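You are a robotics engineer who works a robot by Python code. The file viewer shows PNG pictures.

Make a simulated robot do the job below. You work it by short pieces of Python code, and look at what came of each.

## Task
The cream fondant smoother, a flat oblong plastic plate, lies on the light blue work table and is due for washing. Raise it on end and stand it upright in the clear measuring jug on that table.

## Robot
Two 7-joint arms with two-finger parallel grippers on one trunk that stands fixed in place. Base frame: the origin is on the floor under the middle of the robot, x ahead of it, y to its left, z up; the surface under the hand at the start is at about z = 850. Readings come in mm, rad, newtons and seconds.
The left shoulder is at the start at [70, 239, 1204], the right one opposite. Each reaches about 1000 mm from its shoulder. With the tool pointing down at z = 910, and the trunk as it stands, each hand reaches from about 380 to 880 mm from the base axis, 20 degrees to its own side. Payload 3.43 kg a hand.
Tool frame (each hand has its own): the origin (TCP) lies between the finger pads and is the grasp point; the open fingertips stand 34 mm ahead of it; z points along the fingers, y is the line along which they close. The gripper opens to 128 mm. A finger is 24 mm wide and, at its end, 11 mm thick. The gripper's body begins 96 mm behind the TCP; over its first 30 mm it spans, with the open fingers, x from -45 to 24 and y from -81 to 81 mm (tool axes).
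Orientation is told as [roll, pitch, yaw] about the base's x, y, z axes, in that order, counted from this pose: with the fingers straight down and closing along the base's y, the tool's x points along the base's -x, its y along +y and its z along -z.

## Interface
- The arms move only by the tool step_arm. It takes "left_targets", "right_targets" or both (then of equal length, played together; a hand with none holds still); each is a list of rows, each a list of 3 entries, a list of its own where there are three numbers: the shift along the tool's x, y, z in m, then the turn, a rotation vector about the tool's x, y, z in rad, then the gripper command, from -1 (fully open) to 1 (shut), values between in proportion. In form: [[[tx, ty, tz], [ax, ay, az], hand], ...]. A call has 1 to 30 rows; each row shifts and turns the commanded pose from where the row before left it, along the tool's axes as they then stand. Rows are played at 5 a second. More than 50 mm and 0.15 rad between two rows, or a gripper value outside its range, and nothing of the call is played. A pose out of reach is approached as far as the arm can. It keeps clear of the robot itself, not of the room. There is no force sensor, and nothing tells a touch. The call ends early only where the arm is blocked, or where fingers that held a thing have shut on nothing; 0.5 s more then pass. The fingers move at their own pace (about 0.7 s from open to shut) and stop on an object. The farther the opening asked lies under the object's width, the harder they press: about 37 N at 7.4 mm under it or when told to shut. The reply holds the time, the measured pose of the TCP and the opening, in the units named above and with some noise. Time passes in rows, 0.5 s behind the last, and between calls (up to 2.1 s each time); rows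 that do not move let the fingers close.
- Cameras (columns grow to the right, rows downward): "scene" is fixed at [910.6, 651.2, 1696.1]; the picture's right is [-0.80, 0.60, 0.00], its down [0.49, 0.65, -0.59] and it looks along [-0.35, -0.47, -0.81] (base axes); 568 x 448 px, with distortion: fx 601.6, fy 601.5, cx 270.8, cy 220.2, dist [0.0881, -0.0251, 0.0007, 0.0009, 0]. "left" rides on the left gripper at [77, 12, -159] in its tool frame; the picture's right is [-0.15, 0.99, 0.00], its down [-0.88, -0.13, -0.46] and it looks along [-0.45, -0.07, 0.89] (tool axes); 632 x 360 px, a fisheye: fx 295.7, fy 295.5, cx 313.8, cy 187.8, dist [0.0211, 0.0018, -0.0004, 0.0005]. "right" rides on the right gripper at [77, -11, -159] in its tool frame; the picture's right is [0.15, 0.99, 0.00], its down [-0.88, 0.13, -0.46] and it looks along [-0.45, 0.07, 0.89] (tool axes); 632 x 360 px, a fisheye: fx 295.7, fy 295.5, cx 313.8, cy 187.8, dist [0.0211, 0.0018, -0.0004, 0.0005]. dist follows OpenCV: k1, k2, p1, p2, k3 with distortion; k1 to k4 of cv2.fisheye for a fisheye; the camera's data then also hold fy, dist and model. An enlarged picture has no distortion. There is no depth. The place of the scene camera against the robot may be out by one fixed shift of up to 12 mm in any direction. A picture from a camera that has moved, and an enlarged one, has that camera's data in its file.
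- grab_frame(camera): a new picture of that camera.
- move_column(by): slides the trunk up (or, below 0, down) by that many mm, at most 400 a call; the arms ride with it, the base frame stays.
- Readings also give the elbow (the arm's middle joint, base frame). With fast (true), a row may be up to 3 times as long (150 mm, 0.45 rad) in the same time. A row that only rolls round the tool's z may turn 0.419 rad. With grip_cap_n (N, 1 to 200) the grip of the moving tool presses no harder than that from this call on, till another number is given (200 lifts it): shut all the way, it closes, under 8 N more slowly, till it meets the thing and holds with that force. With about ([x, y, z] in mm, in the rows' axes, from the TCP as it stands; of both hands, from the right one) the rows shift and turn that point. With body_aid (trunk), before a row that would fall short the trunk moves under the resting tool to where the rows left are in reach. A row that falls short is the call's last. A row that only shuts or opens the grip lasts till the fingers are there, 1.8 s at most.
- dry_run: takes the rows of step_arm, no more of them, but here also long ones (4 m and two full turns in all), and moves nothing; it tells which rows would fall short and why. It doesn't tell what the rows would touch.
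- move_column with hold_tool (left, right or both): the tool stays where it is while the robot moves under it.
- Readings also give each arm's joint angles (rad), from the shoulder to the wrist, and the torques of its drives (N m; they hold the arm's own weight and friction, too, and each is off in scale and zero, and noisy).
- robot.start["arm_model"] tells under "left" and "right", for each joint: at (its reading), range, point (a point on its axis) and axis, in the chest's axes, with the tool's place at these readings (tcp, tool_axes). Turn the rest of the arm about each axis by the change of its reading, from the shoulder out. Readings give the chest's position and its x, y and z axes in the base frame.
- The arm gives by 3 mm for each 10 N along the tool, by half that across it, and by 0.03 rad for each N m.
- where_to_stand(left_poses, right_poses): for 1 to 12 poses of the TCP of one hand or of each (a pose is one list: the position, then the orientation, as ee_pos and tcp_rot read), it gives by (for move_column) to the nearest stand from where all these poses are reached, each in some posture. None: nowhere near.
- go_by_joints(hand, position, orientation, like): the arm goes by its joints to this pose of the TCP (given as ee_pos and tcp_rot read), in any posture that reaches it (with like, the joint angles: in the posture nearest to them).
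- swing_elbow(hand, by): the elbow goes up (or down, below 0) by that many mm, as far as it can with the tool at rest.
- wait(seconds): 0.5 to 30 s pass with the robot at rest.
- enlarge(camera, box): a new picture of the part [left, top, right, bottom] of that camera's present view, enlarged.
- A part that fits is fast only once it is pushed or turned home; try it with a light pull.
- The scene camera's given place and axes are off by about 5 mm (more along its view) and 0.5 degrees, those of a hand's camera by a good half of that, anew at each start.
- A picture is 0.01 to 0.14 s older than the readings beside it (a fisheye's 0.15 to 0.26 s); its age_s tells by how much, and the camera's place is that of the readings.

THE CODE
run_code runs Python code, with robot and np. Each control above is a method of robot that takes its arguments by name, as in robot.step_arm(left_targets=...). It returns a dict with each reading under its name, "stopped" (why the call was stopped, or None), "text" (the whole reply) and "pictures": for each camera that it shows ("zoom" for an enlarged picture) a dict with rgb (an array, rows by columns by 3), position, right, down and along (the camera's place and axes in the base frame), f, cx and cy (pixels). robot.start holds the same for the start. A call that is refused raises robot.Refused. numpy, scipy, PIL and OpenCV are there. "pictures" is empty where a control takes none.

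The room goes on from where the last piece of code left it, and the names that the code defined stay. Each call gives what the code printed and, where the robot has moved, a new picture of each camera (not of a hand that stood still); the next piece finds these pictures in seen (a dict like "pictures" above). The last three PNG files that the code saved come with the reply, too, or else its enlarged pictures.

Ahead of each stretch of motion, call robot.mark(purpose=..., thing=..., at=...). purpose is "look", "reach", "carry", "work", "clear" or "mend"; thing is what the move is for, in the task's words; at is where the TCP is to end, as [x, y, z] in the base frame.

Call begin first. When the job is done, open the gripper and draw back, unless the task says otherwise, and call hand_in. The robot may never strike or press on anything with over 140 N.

Request:
begin()

```text
The code runs in /workdir/runs/start0.
t: 0.0
left_ee_pos: [428.3, 485.9, 1078.3]
left_tcp_rot: [0.002, 0.002, 0.0]
left_opening: 128.1
left_joint angles: [1.0, 1.365, -0.565, 2.1, 1.702, -2.009, 0.707]
left_joint torques: [9.71, 9.35, 5.33, -0.6, 0.16, -0.17, 0.08]
left_elbow: [173.1, 655.2, 1173.5]
right_ee_pos: [641.7, 101.0, 1140.0]
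right_tcp_rot: [-0.002, 0.002, -0.001]
right_opening: 127.9
right_joint angles: [1.641, -0.077, -1.134, 1.126, 1.44, -1.986, 1.192]
right_joint torques: [27.93, 0.32, 8.3, 0.43, -0.34, -0.06, -0.11]
right_elbow: [493.2, -178.1, 1246.9]
trunk travel left (down, up): [-684.0, 256.0]
chest position: [5.4, 3.6, 1203.9]
chest axes: [[1.0, -0.0004, -0.0038], [0.0004, 1.0, -0.0024], [0.0038, 0.0024, 1.0]]
at 0 s; pictures: scene, right, left
```

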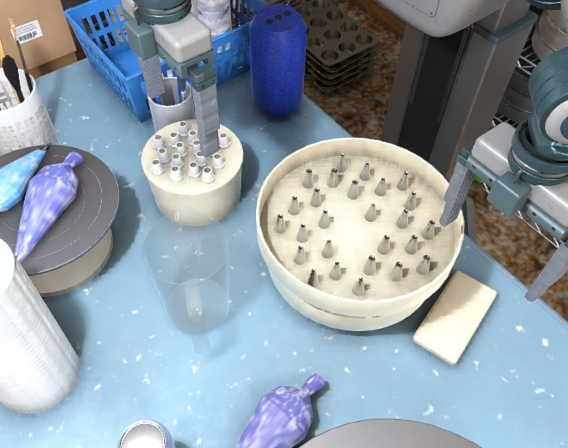

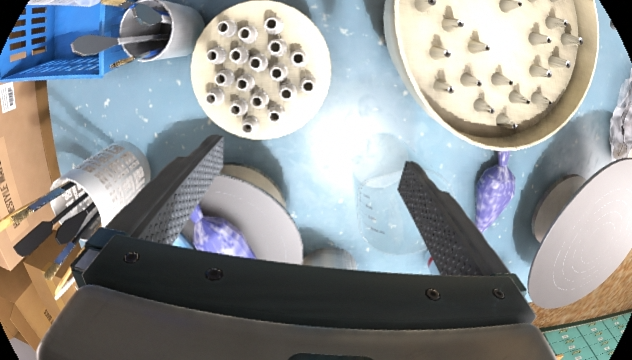

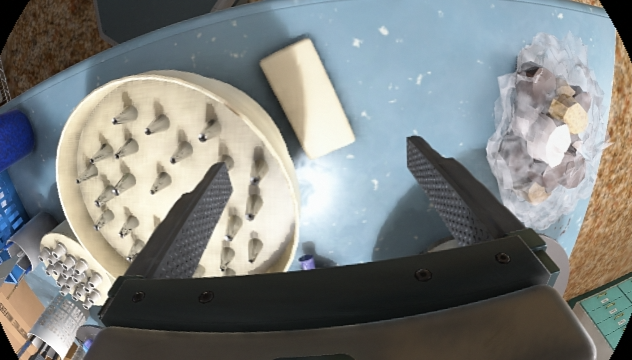

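```python
from PIL import Image
import cv2
print(robot.start.keys())
for k,v in robot.start['pictures'].items():
    print(k,{a:b for a,b in v.items() if a!='rgb'})
print(robot.start['arm_model'])
z1=robot.enlarge(camera='scene',box=[390,250,530,380])
z2=robot.enlarge(camera='scene',box=[110,190,280,370])
z3=robot.enlarge(camera='left',box=[230,15,400,175])
for z in (z1,z2,z3):
    print(z['text']); print({a:b for a,b in z['pictures']['zoom'].items() if a!='rgb'}, z['pictures']['zoom']['rgb'].shape)
```

```text
dict_keys(['stopped', 'text', 't', 'left_ee_pos', 'left_tcp_rot', 'left_opening', 'left_joint angles', 'left_joint torques', 'left_elbow', 'right_ee_pos', 'right_tcp_rot', 'right_opening', 'right_joint angles', 'right_joint torques', 'right_elbow', 'trunk travel left (down, up)', 'chest position', 'chest axes', 'pictures', 'arm_model'])
scene {'position': array([ 910.6,  651.2, 1696.1]), 'right': array([-0.7994,  0.6008,  0.    ]), 'down': array([ 0.4851,  0.6454, -0.5901]), 'along': array([-0.3545, -0.4717, -0.8073]), 'f': 601.6, 'cx': 270.8, 'cy': 220.2, 'fy': 601.5, 'dist': array([ 0.0881, -0.0251,  0.0007,  0.0009,  0.    ]), 'model': 'radial', 'age_s': 0.088}
right {'position': array([ 565.7,   90.6, 1298.9]), 'right': array([-0.1463,  0.9892, -0.0015]), 'down': array([0.8808, 0.131 , 0.455 ]), 'along': array([ 0.4504,  0.0652, -0.8905]), 'f': 295.7, 'cx': 313.8, 'cy': 187.8, 'fy': 295.5, 'dist': array([ 0.0211,  0.0018, -0.0004,  0.0005]), 'model': 'fisheye', 'age_s': 0.192}
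left {'position': array([ 352.8,  496.4, 1237.1]), 'right': array([ 1.460e-01,  9.892e-01, -7.000e-04]), 'down': array([ 0.8812, -0.1297,  0.4546]), 'along': array([ 0.4496, -0.067 , -0.8907]), 'f': 295.7, 'cx': 313.8, 'cy': 187.8, 'fy': 295.5, 'dist': array([ 0.0211,  0.0018, -0.0004,  0.0005]), 'model': 'fisheye', 'age_s': 0.224}
{'left': {'at': [1.00077, 1.36502, -0.56461, 2.09963, 1.7017, -2.00957, 0.70633], 'range': [[-1.15192, 2.96706], [-0.40143, 2.56563], [-2.56563, 2.56563], [0.03491, 2.51327], [-2.86234, 2.86234], [-2.00713, 2.00713], [-3.00197, 3.00197]], 'point': [[65.4, 160.4, 1.0], [65.4, 236.5, 1.2], [87.6, 362.4, -12.6], [168.5, 652.4, -30.7], [262.0, 614.7, 19.4], [419.0, 479.8, 117.0], [419.4, 480.0, 62.0]], 'axis': [[0.0, -1.0, -0.0024], [0.5365, -0.002, 0.8439], [-0.1725, -0.9792, 0.1073], [0.4107, -0.1705, -0.8957], [-0.686, 0.5893, -0.4268], [-0.6491, -0.7607, -0.0071], [-0.0062, -0.004, 1.0]], 'slides': [False, False, False, False, False, False, False], 'tcp': [420.5, 480.8, -119.0], 'tool_axes': [[-1.0, 0.0001, -0.0062], [0.0001, 1.0, 0.004], [0.0062, 0.004, -1.0]]}, 'right': {'at': [1.64043, -0.07767, -1.13481, 1.12661, 1.44077, -1.98653, 1.19189], 'range': [[-1.15192, 2.96706], [-0.40143, 2.56563], [-2.56563, 2.56563], [0.03491, 2.51327], [-2.86234, 2.86234], [-2.00713, 2.00713], [-3.00197, 3.00197]], 'point': [[65.4, -166.2, 0.2], [65.4, -242.3, 0.0], [193.2, -232.4, 9.5], [488.1, -179.7, 45.1], [555.0, -98.7, 85.5], [631.9, 95.4, 179.1], [632.3, 95.6, 124.1]], 'axis': [[0.0, -1.0, -0.0024], [0.0734, 0.0024, -0.9973], [0.9943, 0.0774, 0.0734], [-0.0339, -0.4233, 0.9054], [0.3361, 0.8483, 0.4092], [0.9289, -0.3703, 0.0049], [0.0067, 0.0036, -1.0]], 'slides': [False, False, False, False, False, False, False], 'tcp': [633.5, 96.3, -56.9], 'tool_axes':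 [[-1.0, 0.0004, -0.0067], [0.0003, 1.0, 0.0036], [0.0067, 0.0036, -1.0]]}}
3.46 times; it has an f, cx and cy of its own
{'position': array([ 910.6,  651.2, 1696.1]), 'right': array([-0.7994,  0.6008,  0.    ]), 'down': array([ 0.4851,  0.6454, -0.5901]), 'along': array([-0.3545, -0.4717, -0.8073]), 'f': 2083.6, 'cx': -362.0, 'cy': -101.3, 'age_s': 0.088} (447, 568, 3)
2.49 times; it has an f, cx and cy of its own
{'position': array([ 910.6,  651.2, 1696.1]), 'right': array([-0.7994,  0.6008,  0.    ]), 'down': array([ 0.4851,  0.6454, -0.5901]), 'along': array([-0.3545, -0.4717, -0.8073]), 'f': 1500.4, 'cx': 471.8, 'cy': 75.2, 'age_s': 0.088} (447, 568, 3)
3.21 times; it has an f, cx and cy of its own
{'position': array([ 352.8,  496.4, 1237.1]), 'right': array([ 1.460e-01,  9.892e-01, -7.000e-04]), 'down': array([ 0.8812, -0.1297,  0.4546]), 'along': array([ 0.4496, -0.067 , -0.8907]), 'f': 950.6, 'cx': 311.2, 'cy': 658.2, 'age_s': 0.224} (632, 632, 3)
at 0 s; pictures: 002_zoom.png, 003_zoom.png, 004_zoom.png
```

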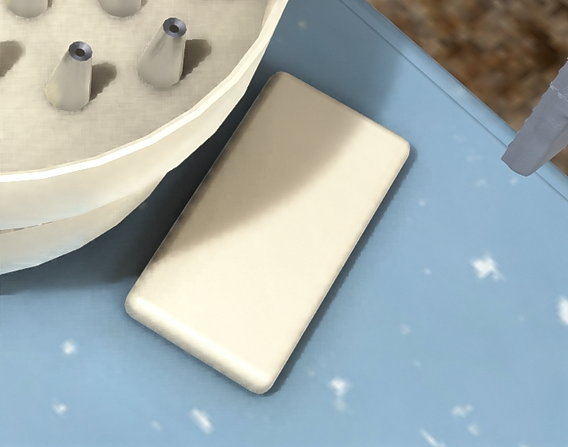

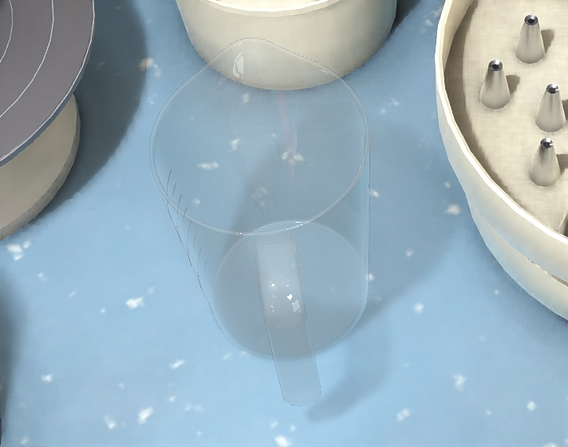

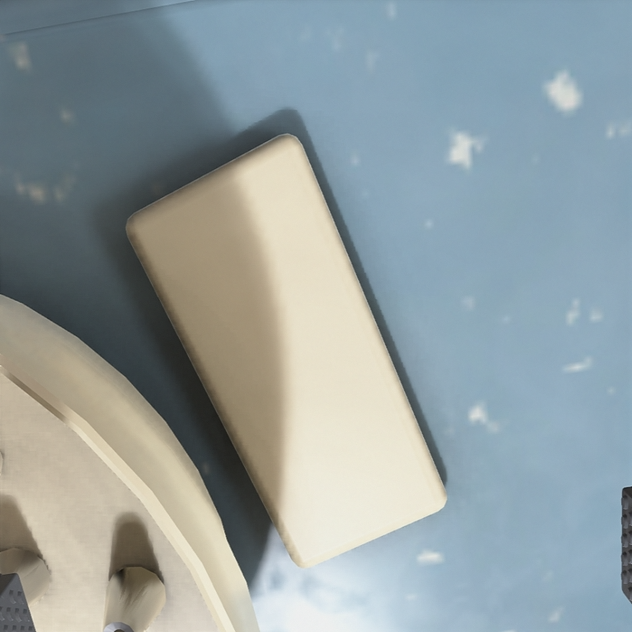

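```python
from scipy.spatial.transform import Rotation as Rot
from scipy.optimize import least_squares
np.set_printoptions(precision=3,suppress=True,linewidth=160)
S0=robot.start['pictures']
Z1,Z2,Z3=[z['pictures']['zoom'] for z in (z1,z2,z3)]
def camR(c): return np.array([c['right'],c['down'],c['along']])
def K(c): return np.array([[c['f'],0,c['cx']],[0,c.get('fy',c['f']),c['cy']],[0,0,1.]])
def ray(c,uv):
    p=np.array([[uv]],float); m=c.get('model')
    if m=='fisheye': q=cv2.fisheye.undistortPoints(p,K(c),np.array(c['dist']).reshape(4,1))[0,0]
    elif m=='radial': q=cv2.undistortPoints(p,K(c),np.array(c['dist']))[0,0]
    else: q=[(uv[0]-c['cx'])/c['f'],(uv[1]-c['cy'])/c['f']]
    d=camR(c).T@np.array([q[0],q[1],1.]); return d/np.linalg.norm(d)
def onz(c,uv,z):
    d=ray(c,uv); p=np.array(c['position']); return p+d*(z-p[2])/d[2]
def proj(c,P):
    P=np.atleast_2d(np.array(P,float)); X=(P-c['position'])@camR(c).T; m=c.get('model')
    if m=='fisheye':
        r=np.hypot(X[:,0],X[:,1]); th=np.arctan2(r,X[:,2]); k=c['dist']
        td=th*(1+k[0]*th**2+k[1]*th**4+k[2]*th**6+k[3]*th**8)
        return np.c_[c['cx']+c['f']*td*X[:,0]/r,c['cy']+c['fy']*td*X[:,1]/r]
    if m=='radial': return cv2.projectPoints(X.reshape(-1,1,3),np.zeros(3),np.zeros(3),K(c),np.array(c['dist']))[0][:,0]
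    return np.c_[c['cx']+c['f']*X[:,0]/X[:,2],c['cy']+c['f']*X[:,1]/X[:,2]]
def tri(obs):
    A=np.zeros((3,3));b=np.zeros(3)
    for c,uv in obs:
        d=ray(c,uv);M=np.eye(3)-np.outer(d,d);A+=M;b+=M@c['position']
    P=np.linalg.solve(A,b)
    return P,[round(float(np.linalg.norm(np.cross(P-c['position'],ray(c,uv)))),1) for c,uv in obs]
# table flecks
print(tri([(Z1,(486,266)),(Z3,(463,148))]))
print(tri([(Z1,(339,386)),(Z3,(479,413))]))
for uv in [(486,266),(339,386),(201,420),(68,347),(59,408),(462,410),(565,310)]:
    P=onz(Z1,uv,850); print(uv,P,proj(Z3,P))
for a,b in [((277,69),(123,222)),((413,146),(297,130)),((266,392),(450,506)),((123,303),(300,570))]:
    print(tri([(Z1,a),(Z3,b)]), onz(Z1,a,860), onz(Z3,b,860))
def big(c,name,s=2):
    Image.fromarray(c['rgb']).resize((c['rgb'].shape[1]*s,c['rgb'].shape[0]*s),Image.LANCZOS).save(name)
for k in S0: big(S0[k],k+'_b.png')
```

```text
(array([354.114, 548.52 , 845.304]), [3.5, 3.5])
(array([450.324, 547.805, 845.271]), [3.6, 3.6])
(486, 266) [358.804 545.907 850.   ] [[449.631 169.037]]
(339, 386) [454.128 545.023 850.   ] [[466.314 429.834]]
(201, 420) [512.656 520.169 850.   ] [[419.119 570.728]]
(68, 347) [534.669 462.06  850.   ] [[295.361 633.245]]
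(59, 408) [557.193 479.987 850.   ] [[341.332 671.802]]
(462, 410) [420.416 583.906 850.   ] [[560.102 329.409]]
(565, 310) [347.87  580.674 850.   ] [[545.136 118.609]]
(array([358.86 , 422.71 , 853.249]), [2.7, 2.7]) [363.307 421.835 860.   ] [358.406 426.643 860.   ]
(array([339.635, 489.864, 854.584]), [3.4, 3.4]) [344.27  487.638 860.   ] [338.875 493.198 860.   ]
(array([483.826, 532.109, 856.889]), [3.2, 3.2]) [486.293 529.523 860.   ] [481.879 534.831 860.   ]
(array([503.219, 466.02 , 855.645]), [3.2, 3.2]) [505.659 463.791 860.   ] [500.798 469.469 860.   ]
at 0 s; pictures: scene_b.png, right_b.png, left_b.png
```

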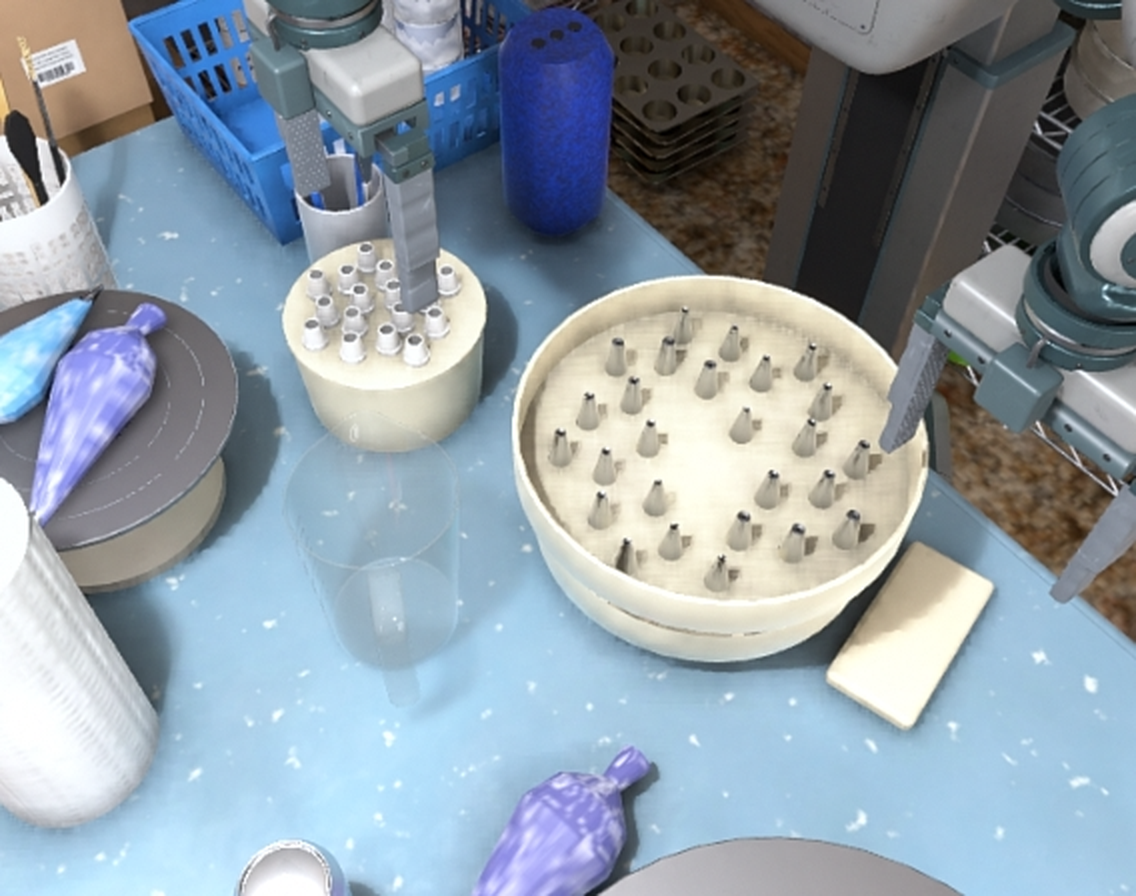

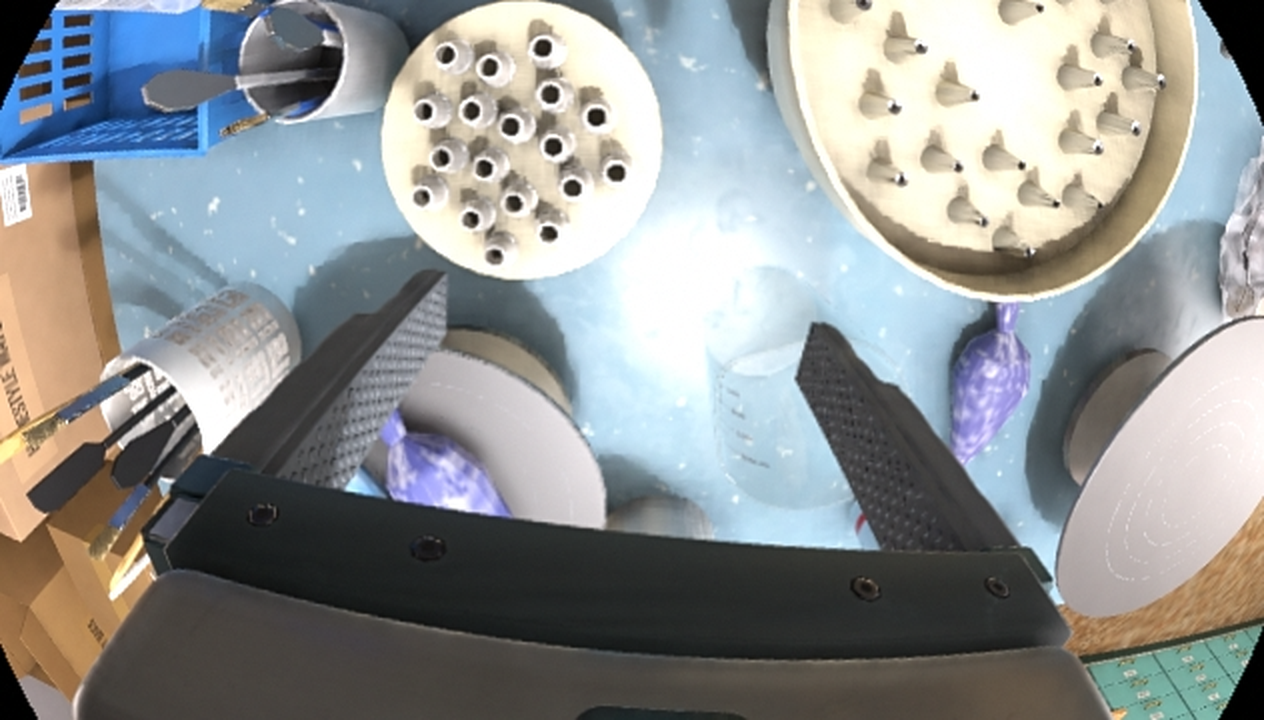

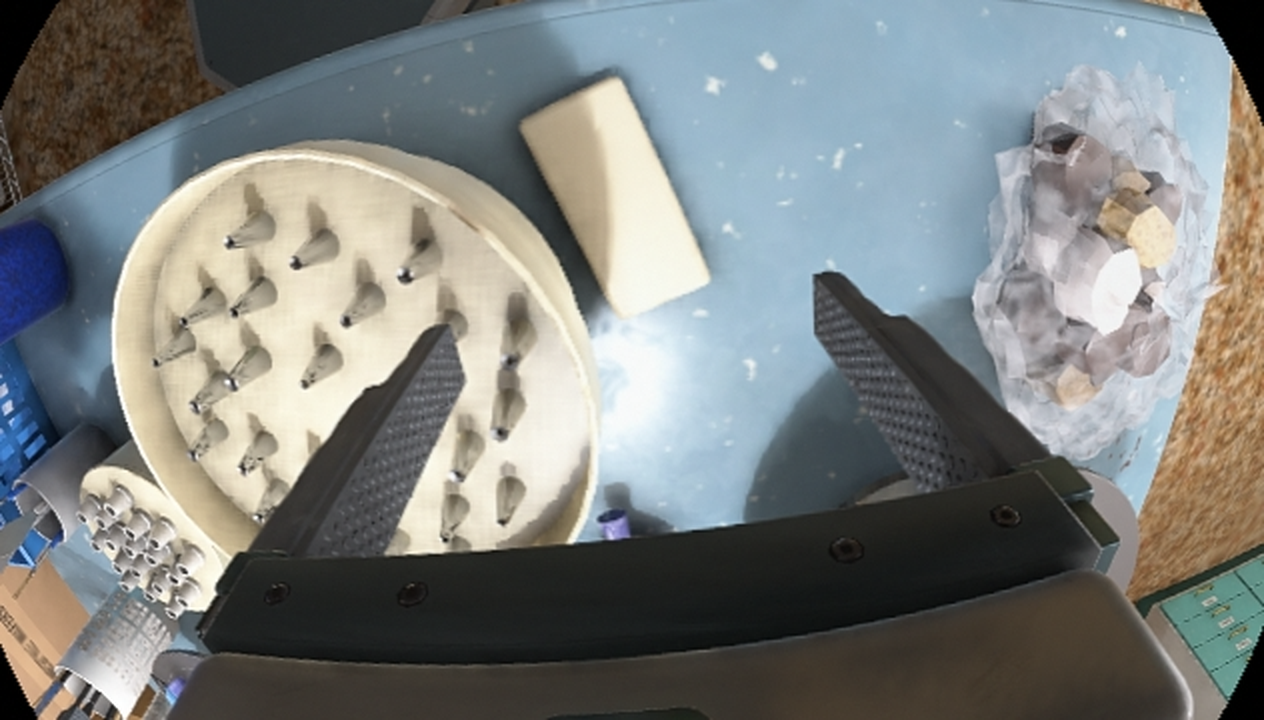

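```python
def zoom(cam,box):
    return robot.enlarge(camera=cam,box=box)['pictures']['zoom']
def zavg(cam,box,n=4):
    zs=[zoom(cam,box) for _ in range(n)]
    z=dict(zs[0]); z['rgb']=np.mean([a['rgb'].astype(float) for a in zs],0).round().astype(np.uint8)
    for k in ('position','right','down','along'): z[k]=np.mean([a[k] for a in zs],0)
    return z
def enh(c,name,s=2,clip=4):
    lab=cv2.cvtColor(c['rgb'],cv2.COLOR_RGB2LAB)
    lab[...,0]=cv2.createCLAHE(clip,(4,4)).apply(lab[...,0])
    im=cv2.resize(cv2.cvtColor(lab,cv2.COLOR_LAB2RGB),None,fx=s,fy=s,interpolation=cv2.INTER_CUBIC)
    if name: Image.fromarray(im).save(name)
    return im
JR=zavg('right',[335,120,470,270]); JS=zavg('scene',[125,198,250,360])
enh(JR,'jr.png');enh(JS,'js.png')
PE=zavg('scene',[405,305,480,375]); big(PE,'pe.png')
```

```text
at 0 s; pictures: jr.png, js.png, pe.png
```

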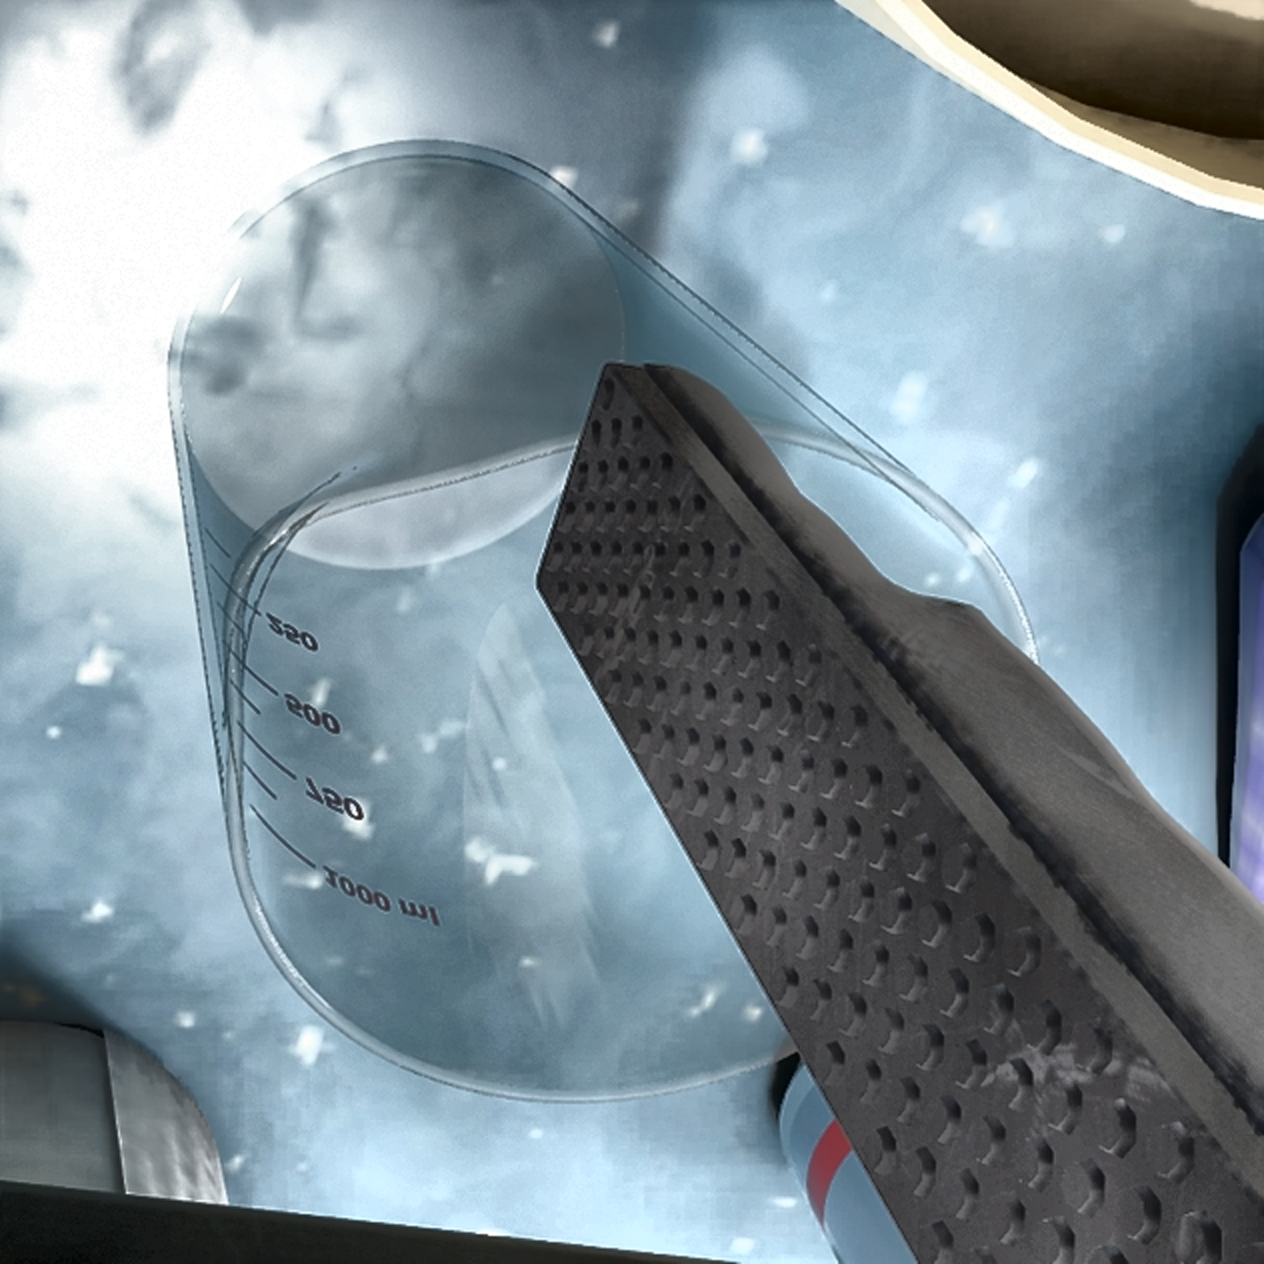

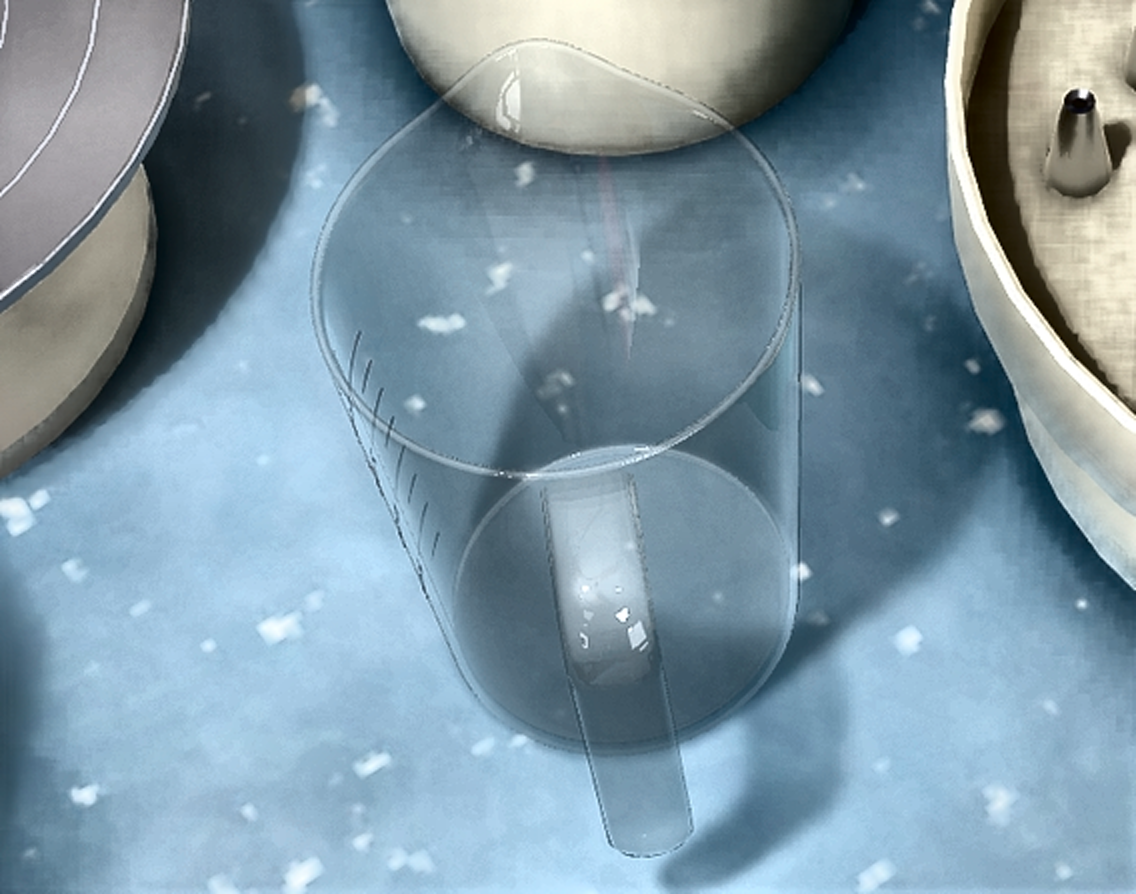

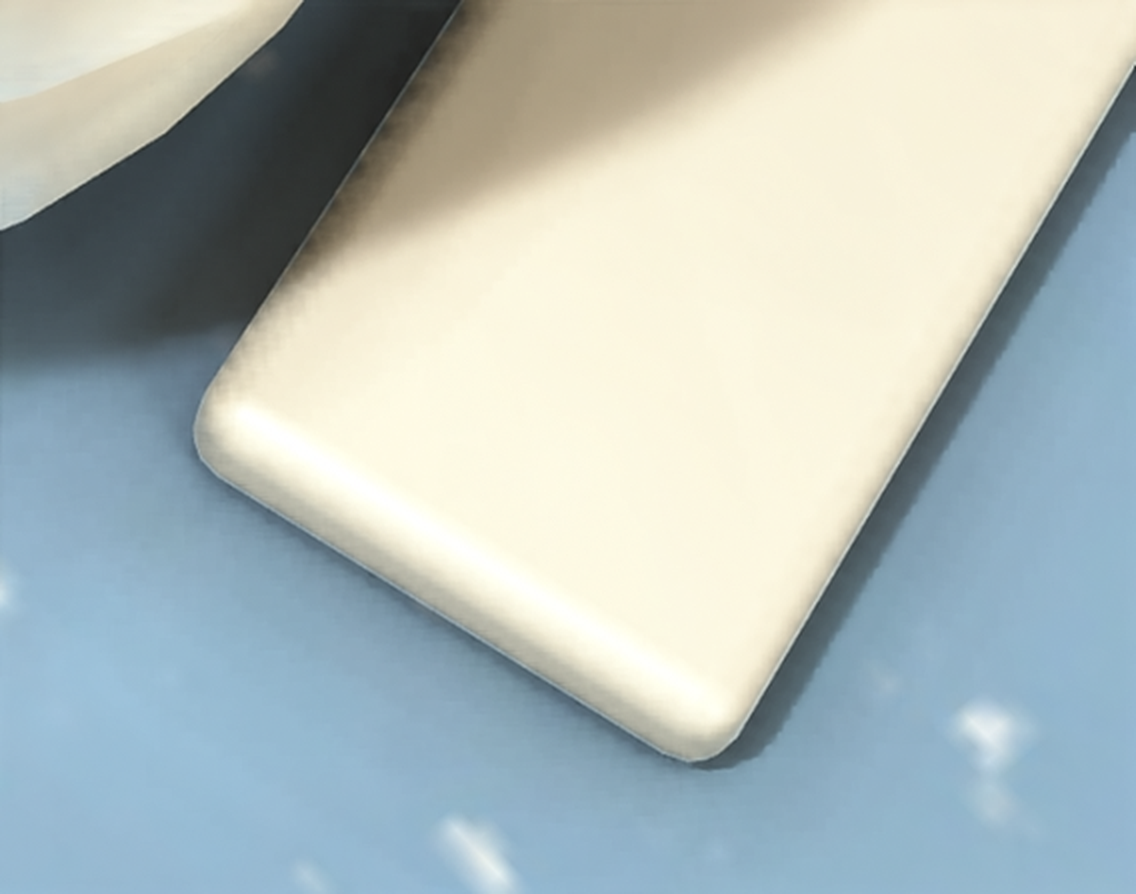

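```python
for uv in [(441,323),(499,275),(525,174),(628,302),(413,403),(279,628),(371,765),(85,795),(908,638),(887,517),(986,421),(997,802),(303,873),(17,513),(73,570),(208,646),(311,97),(1081,604),(875,875)]:
    P=onz(JS,np.array(uv)/2,847); print(uv,P,proj(JR,P)*2)
FL=zavg('scene',[425,150,565,310]); FR=zavg('scene',[130,45,240,165])
big(FL,'fl.png');big(FR,'fr.png')
def Rtool(rot): return Rot.from_euler('xyz',rot).as_matrix()@np.diag([-1,1,-1.])
for h,c in (('left',FL),('right',FR)):
    p=np.array(robot.start[h+'_ee_pos']);R=Rtool(robot.start[h+'_tcp_rot'])
    for y in (-64,64):
        for x in (-12,12):
            P=p+R@[x,y,34]; print(h,x,y,proj(c,P)*2,proj(S0[h],P)*2)
```

```text
(441, 323) [724.516 108.519 847.   ] [[-130.947  272.42 ]]
(499, 275) [701.342 104.17  847.   ] [[-135.82   165.418]]
(525, 174) [674.972  76.709 847.   ] [[-251.299   21.252]]
(628, 302) [675.189 136.123 847.   ] [[36.379 64.915]]
(413, 403) [745.793 127.845 847.   ] [[-57.421 376.073]]
(279, 628) [814.579 169.493 847.   ] [[ 72.113 670.314]]
(371, 765) [815.148 221.945 847.   ] [[290.316 700.831]]
(85, 795) [882.6  182.46 847.  ] [[ 73.371 912.342]]
(908, 638) [673.525 279.46  847.   ] [[713.42 157.1 ]]
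(887, 517) [655.555 244.019 847.   ] [[573.54   47.437]]
(986, 421) [613.264 235.235 847.   ] [[ 591.617 -172.658]]
(997, 802) [683.26  334.874 847.   ] [[950.655 238.565]]
(303, 873) [846.028 238.499 847.   ] [[328.054 818.096]]
(17, 513) [857.031  90.939 847.   ] [[-281.274  780.233]]
(73, 570) [852.72  117.568 847.   ] [[-169.235  779.034]]
(208, 646) [833.465 162.409 847.   ] [[ 28.31  734.752]]
(311, 97) [713.424  10.35  847.   ] [[-588.053  156.947]]
(1081, 604) [627.725 300.365 847.   ] [[885.795 -48.496]]
(875, 875) [722.409 332.128 847.   ] [[874.527 405.134]]
left -12 -64 [[493.56  428.513]] [[465.369 372.884]]
left 12 -64 [[563.239 379.341]] [[448.545 313.912]]
left -12 64 [[927.4   808.372]] [[809.55  327.302]]
left 12 64 [[997.81  750.928]] [[807.768 264.116]]
right -12 -64 [[346.982 394.673]] [[446.558 327.771]]
right 12 -64 [[455.564 342.775]] [[448.436 264.73 ]]
right -12 64 [[717.037 795.118]] [[790.187 374.01 ]]
right 12 64 [[829.851 735.135]] [[807.123 315.185]]
at 0 s; pictures: fl.png, fr.png
```

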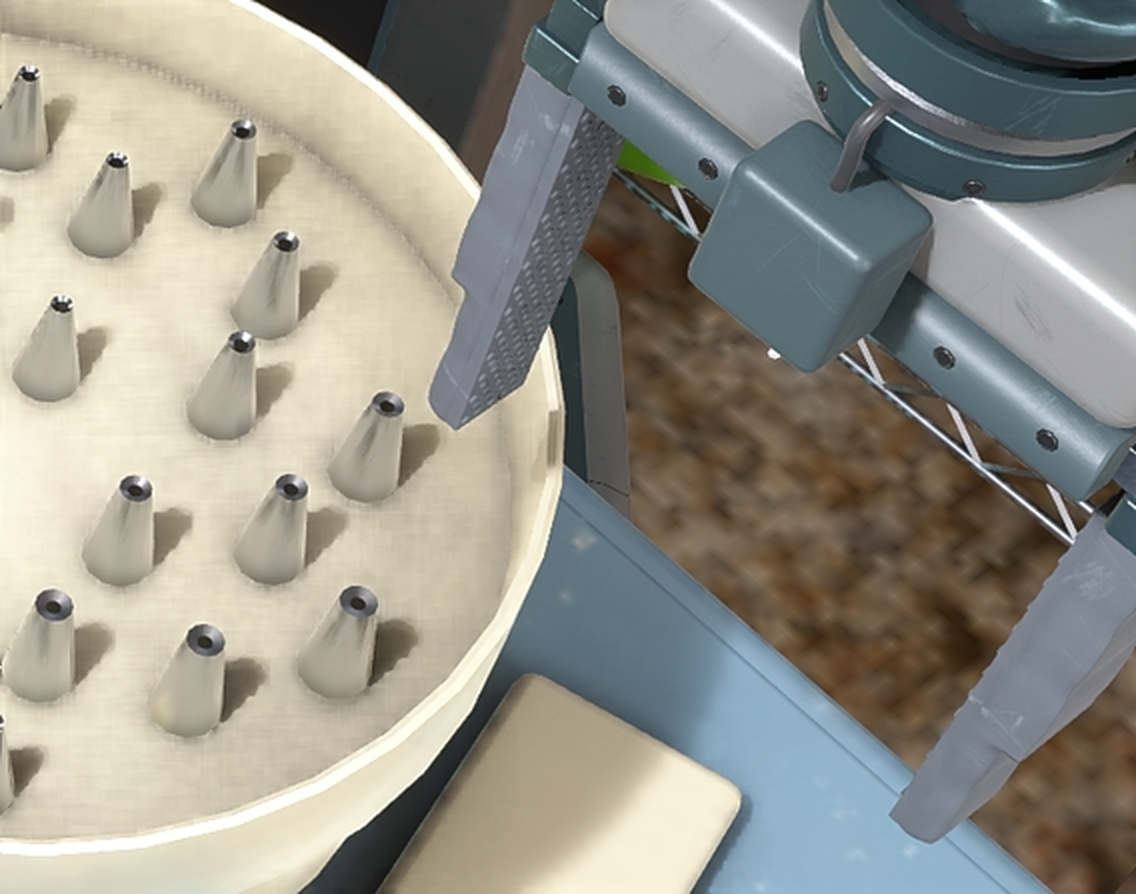

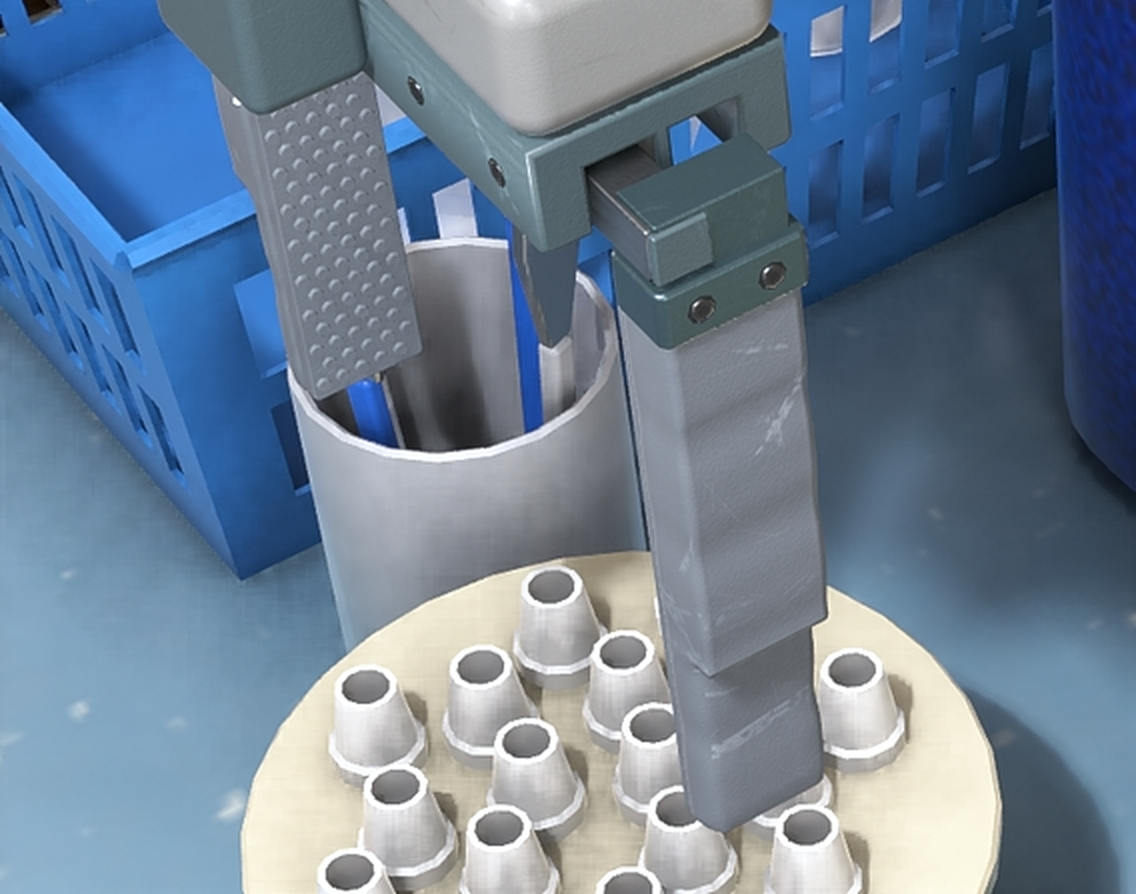

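```python
H=lambda uv:(np.array(uv,float)+.5)/2-.5
def adj(c,x):
    d=dict(c); R=Rot.from_rotvec(x[3:6]).as_matrix()
    d['position']=c['position']+x[:3]
    for k in ('right','down','along'): d[k]=R@c[k]
    return d
def tp(h,x,y): return np.array(robot.start[h+'_ee_pos'])+Rtool(robot.start[h+'_tcp_rot'])@[x,y,34]
w=11.5
known=[(0,FL,H((457,429)),tp('left',-w,-64)),(0,FL,H((523,384)),tp('left',w,-64)),(0,FL,H((890,817)),tp('left',-w,64)),
(0,FR,H((318,401)),tp('right',-w,-64)),(0,FR,H((421,351)),tp('right',w,-64)),(0,FR,H((692,810)),tp('right',-w,64)),
(1,S0['left'],H((466,380)),tp('left',-w,-64)),(1,S0['left'],H((450,324)),tp('left',w,-64)),(1,S0['left'],H((814,333)),tp('left',-w,64)),(1,S0['left'],H((814,274)),tp('left',w,64)),
(2,S0['right'],H((446,272)),tp('right',w,-64)),(2,JR,H((537,586)),tp('right',-w,64)),(2,JR,H((605,363)),tp('right',w,64))]
fl=[[(0,Z1,(486,266)),(1,Z3,(463,148))],[(0,Z1,(339,386)),(1,Z3,(479,413))],[(0,Z1,(201,420)),(1,Z3,(430,557))],
[(0,JS,H((279,628))),(2,JR,H((95,667)))],[(0,JS,H((371,765))),(2,JR,H((321,691)))],[(0,JS,H((85,795))),(2,JR,H((97,910)))],
[(0,JS,H((908,638))),(2,JR,H((749,146)))],[(0,JS,H((887,517))),(2,JR,H((606,33)))],[(0,JS,H((997,802))),(2,JR,H((987,226)))],[(0,JS,H((208,646))),(2,JR,H((54,732)))],[(0,JS,H((875,875))),(2,JR,H((908,396)))]]
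def res(x):
    r=[];cs=[x[0:6],x[6:12],x[12:18]];zt=x[18]
    for i,c,uv,P in known:
        a=adj(c,cs[i]); r+=list(np.cross(P-a['position'],ray(a,uv))/0.8)
    for f in fl:
        A,B=[onz(adj(c,cs[i]),uv,zt) for i,c,uv in f]; r+=list((A-B)[:2]/0.6)
    r+=list(x[:3]/7)+list(x[3:6]/0.006)+list(x[6:9]/2)+list(x[9:12]/0.004)+list(x[12:15]/2)+list(x[15:18]/0.004)+[(zt-850)/8]
    return np.array(r)
x0=np.zeros(19);x0[18]=850
s=least_squares(res,x0,x_scale='jac');X=s.x;print(X,np.sqrt(np.mean(s.fun**2)),np.sqrt(np.diag(np.linalg.inv(s.jac.T@s.jac))))
cS,cL,cR=X[0:6],X[6:12],X[12:18];ZT=X[18]
def fitcirc(obs,x0,z=None):
    def r(x):
        return [np.linalg.norm(onz(c,uv,x[3] if z is None else z)[:2]-x[:2])-x[2] for c,pts in obs for uv in pts]
    s=least_squares(r,x0);return s.x,np.abs(s.fun).max()
js,jr=adj(JS,cS),adj(JR,cR)
print('rim',fitcirc([(js,[H(p) for p in [(311,290),(330,210),(335,380),(400,446),(520,480),(650,459),(750,390),(801,270),(780,180)]]),(jr,[H(p) for p in [(240,900),(300,1000),(420,1075),(570,1103),(700,1088),(780,1060),(1038,650),(990,545),(900,465),(800,430)]])],[740,230,55,1000]))
print('base',fitcirc([(js,[H(p) for p in [(455,600),(475,530),(520,482),(700,460),(760,505),(792,580),(600,745),(720,715)]]),(jr,[H(p) for p in [(182,380),(215,490),(300,555),(400,568),(500,535),(623,330),(600,240),(530,180),(430,155),(300,193)]])],[740,230,45,850]))
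sS,sL,sR=adj(S0['scene'],cS),adj(S0['left'],cL),adj(S0['right'],cR)
print('tray',fitcirc([(sS,[H(p) for p in [(513,440),(540,345),(620,287),(700,275),(800,297),(880,360),(928,460),(890,550),(820,595),(740,607),(640,590),(550,520)]]),(sL,[H(p) for p in [(112,330),(140,225),(210,168),(290,149),(400,175),(500,255),(570,345),(598,450),(585,525)]]),(sR,[H(p) for p in [(1020,302),(1120,265),(1180,170),(1198,60),(900,255)]])],[480,280,135,950]))
z1a,z3a=adj(Z1,cS),adj(Z3,cL)
for a,b in [((277,69),(123,222)),((413,146),(297,130)),((266,392),(450,506)),((123,303),(300,570))]:
    print(tri([(z1a,a),(z3a,b)]))
```

```text
[ -5.19    3.237   5.849   0.004  -0.001   0.     -1.636  -0.767  -1.799   0.001   0.003  -0.     -1.304  -0.854  -2.293   0.     -0.     -0.002 846.98 ] 0.6674960895997265 [2.673 2.551 2.051 0.003 0.003 0.002 0.829 0.823 0.968 0.003 0.003 0.003 0.721 0.792 0.875 0.003 0.002 0.002 1.134]
rim (array([ 725.748,  223.8  ,   60.063, 1017.804]), np.float64(0.3467370389177944))
base (array([726.37 , 224.247,  47.911, 850.85 ]), np.float64(1.0243995253146565))
tray (array([485.874, 309.309, 149.464, 994.484]), np.float64(6.689868656070416))
(array([355.626, 426.51 , 859.075]), [0.1, 0.1])
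(array([336.17 , 492.775, 858.88 ]), [0.1, 0.1])
(array([478.873, 534.584, 858.468]), [0.2, 0.2])
(array([498.086, 468.77 , 857.811]), [0.3, 0.3])
at 0 s; pictures: none, as the robot has not moved
```

```python
TS=zavg('scene',[245,125,505,375]); TL=zavg('left',[40,20,370,290]); TR=zavg('right',[375,0,610,160])
big(TS,'ts.png');big(TL,'tl.png');big(TR,'tr.png')
```

```text
at 0 s; pictures: ts.png, tl.png, tr.png
```

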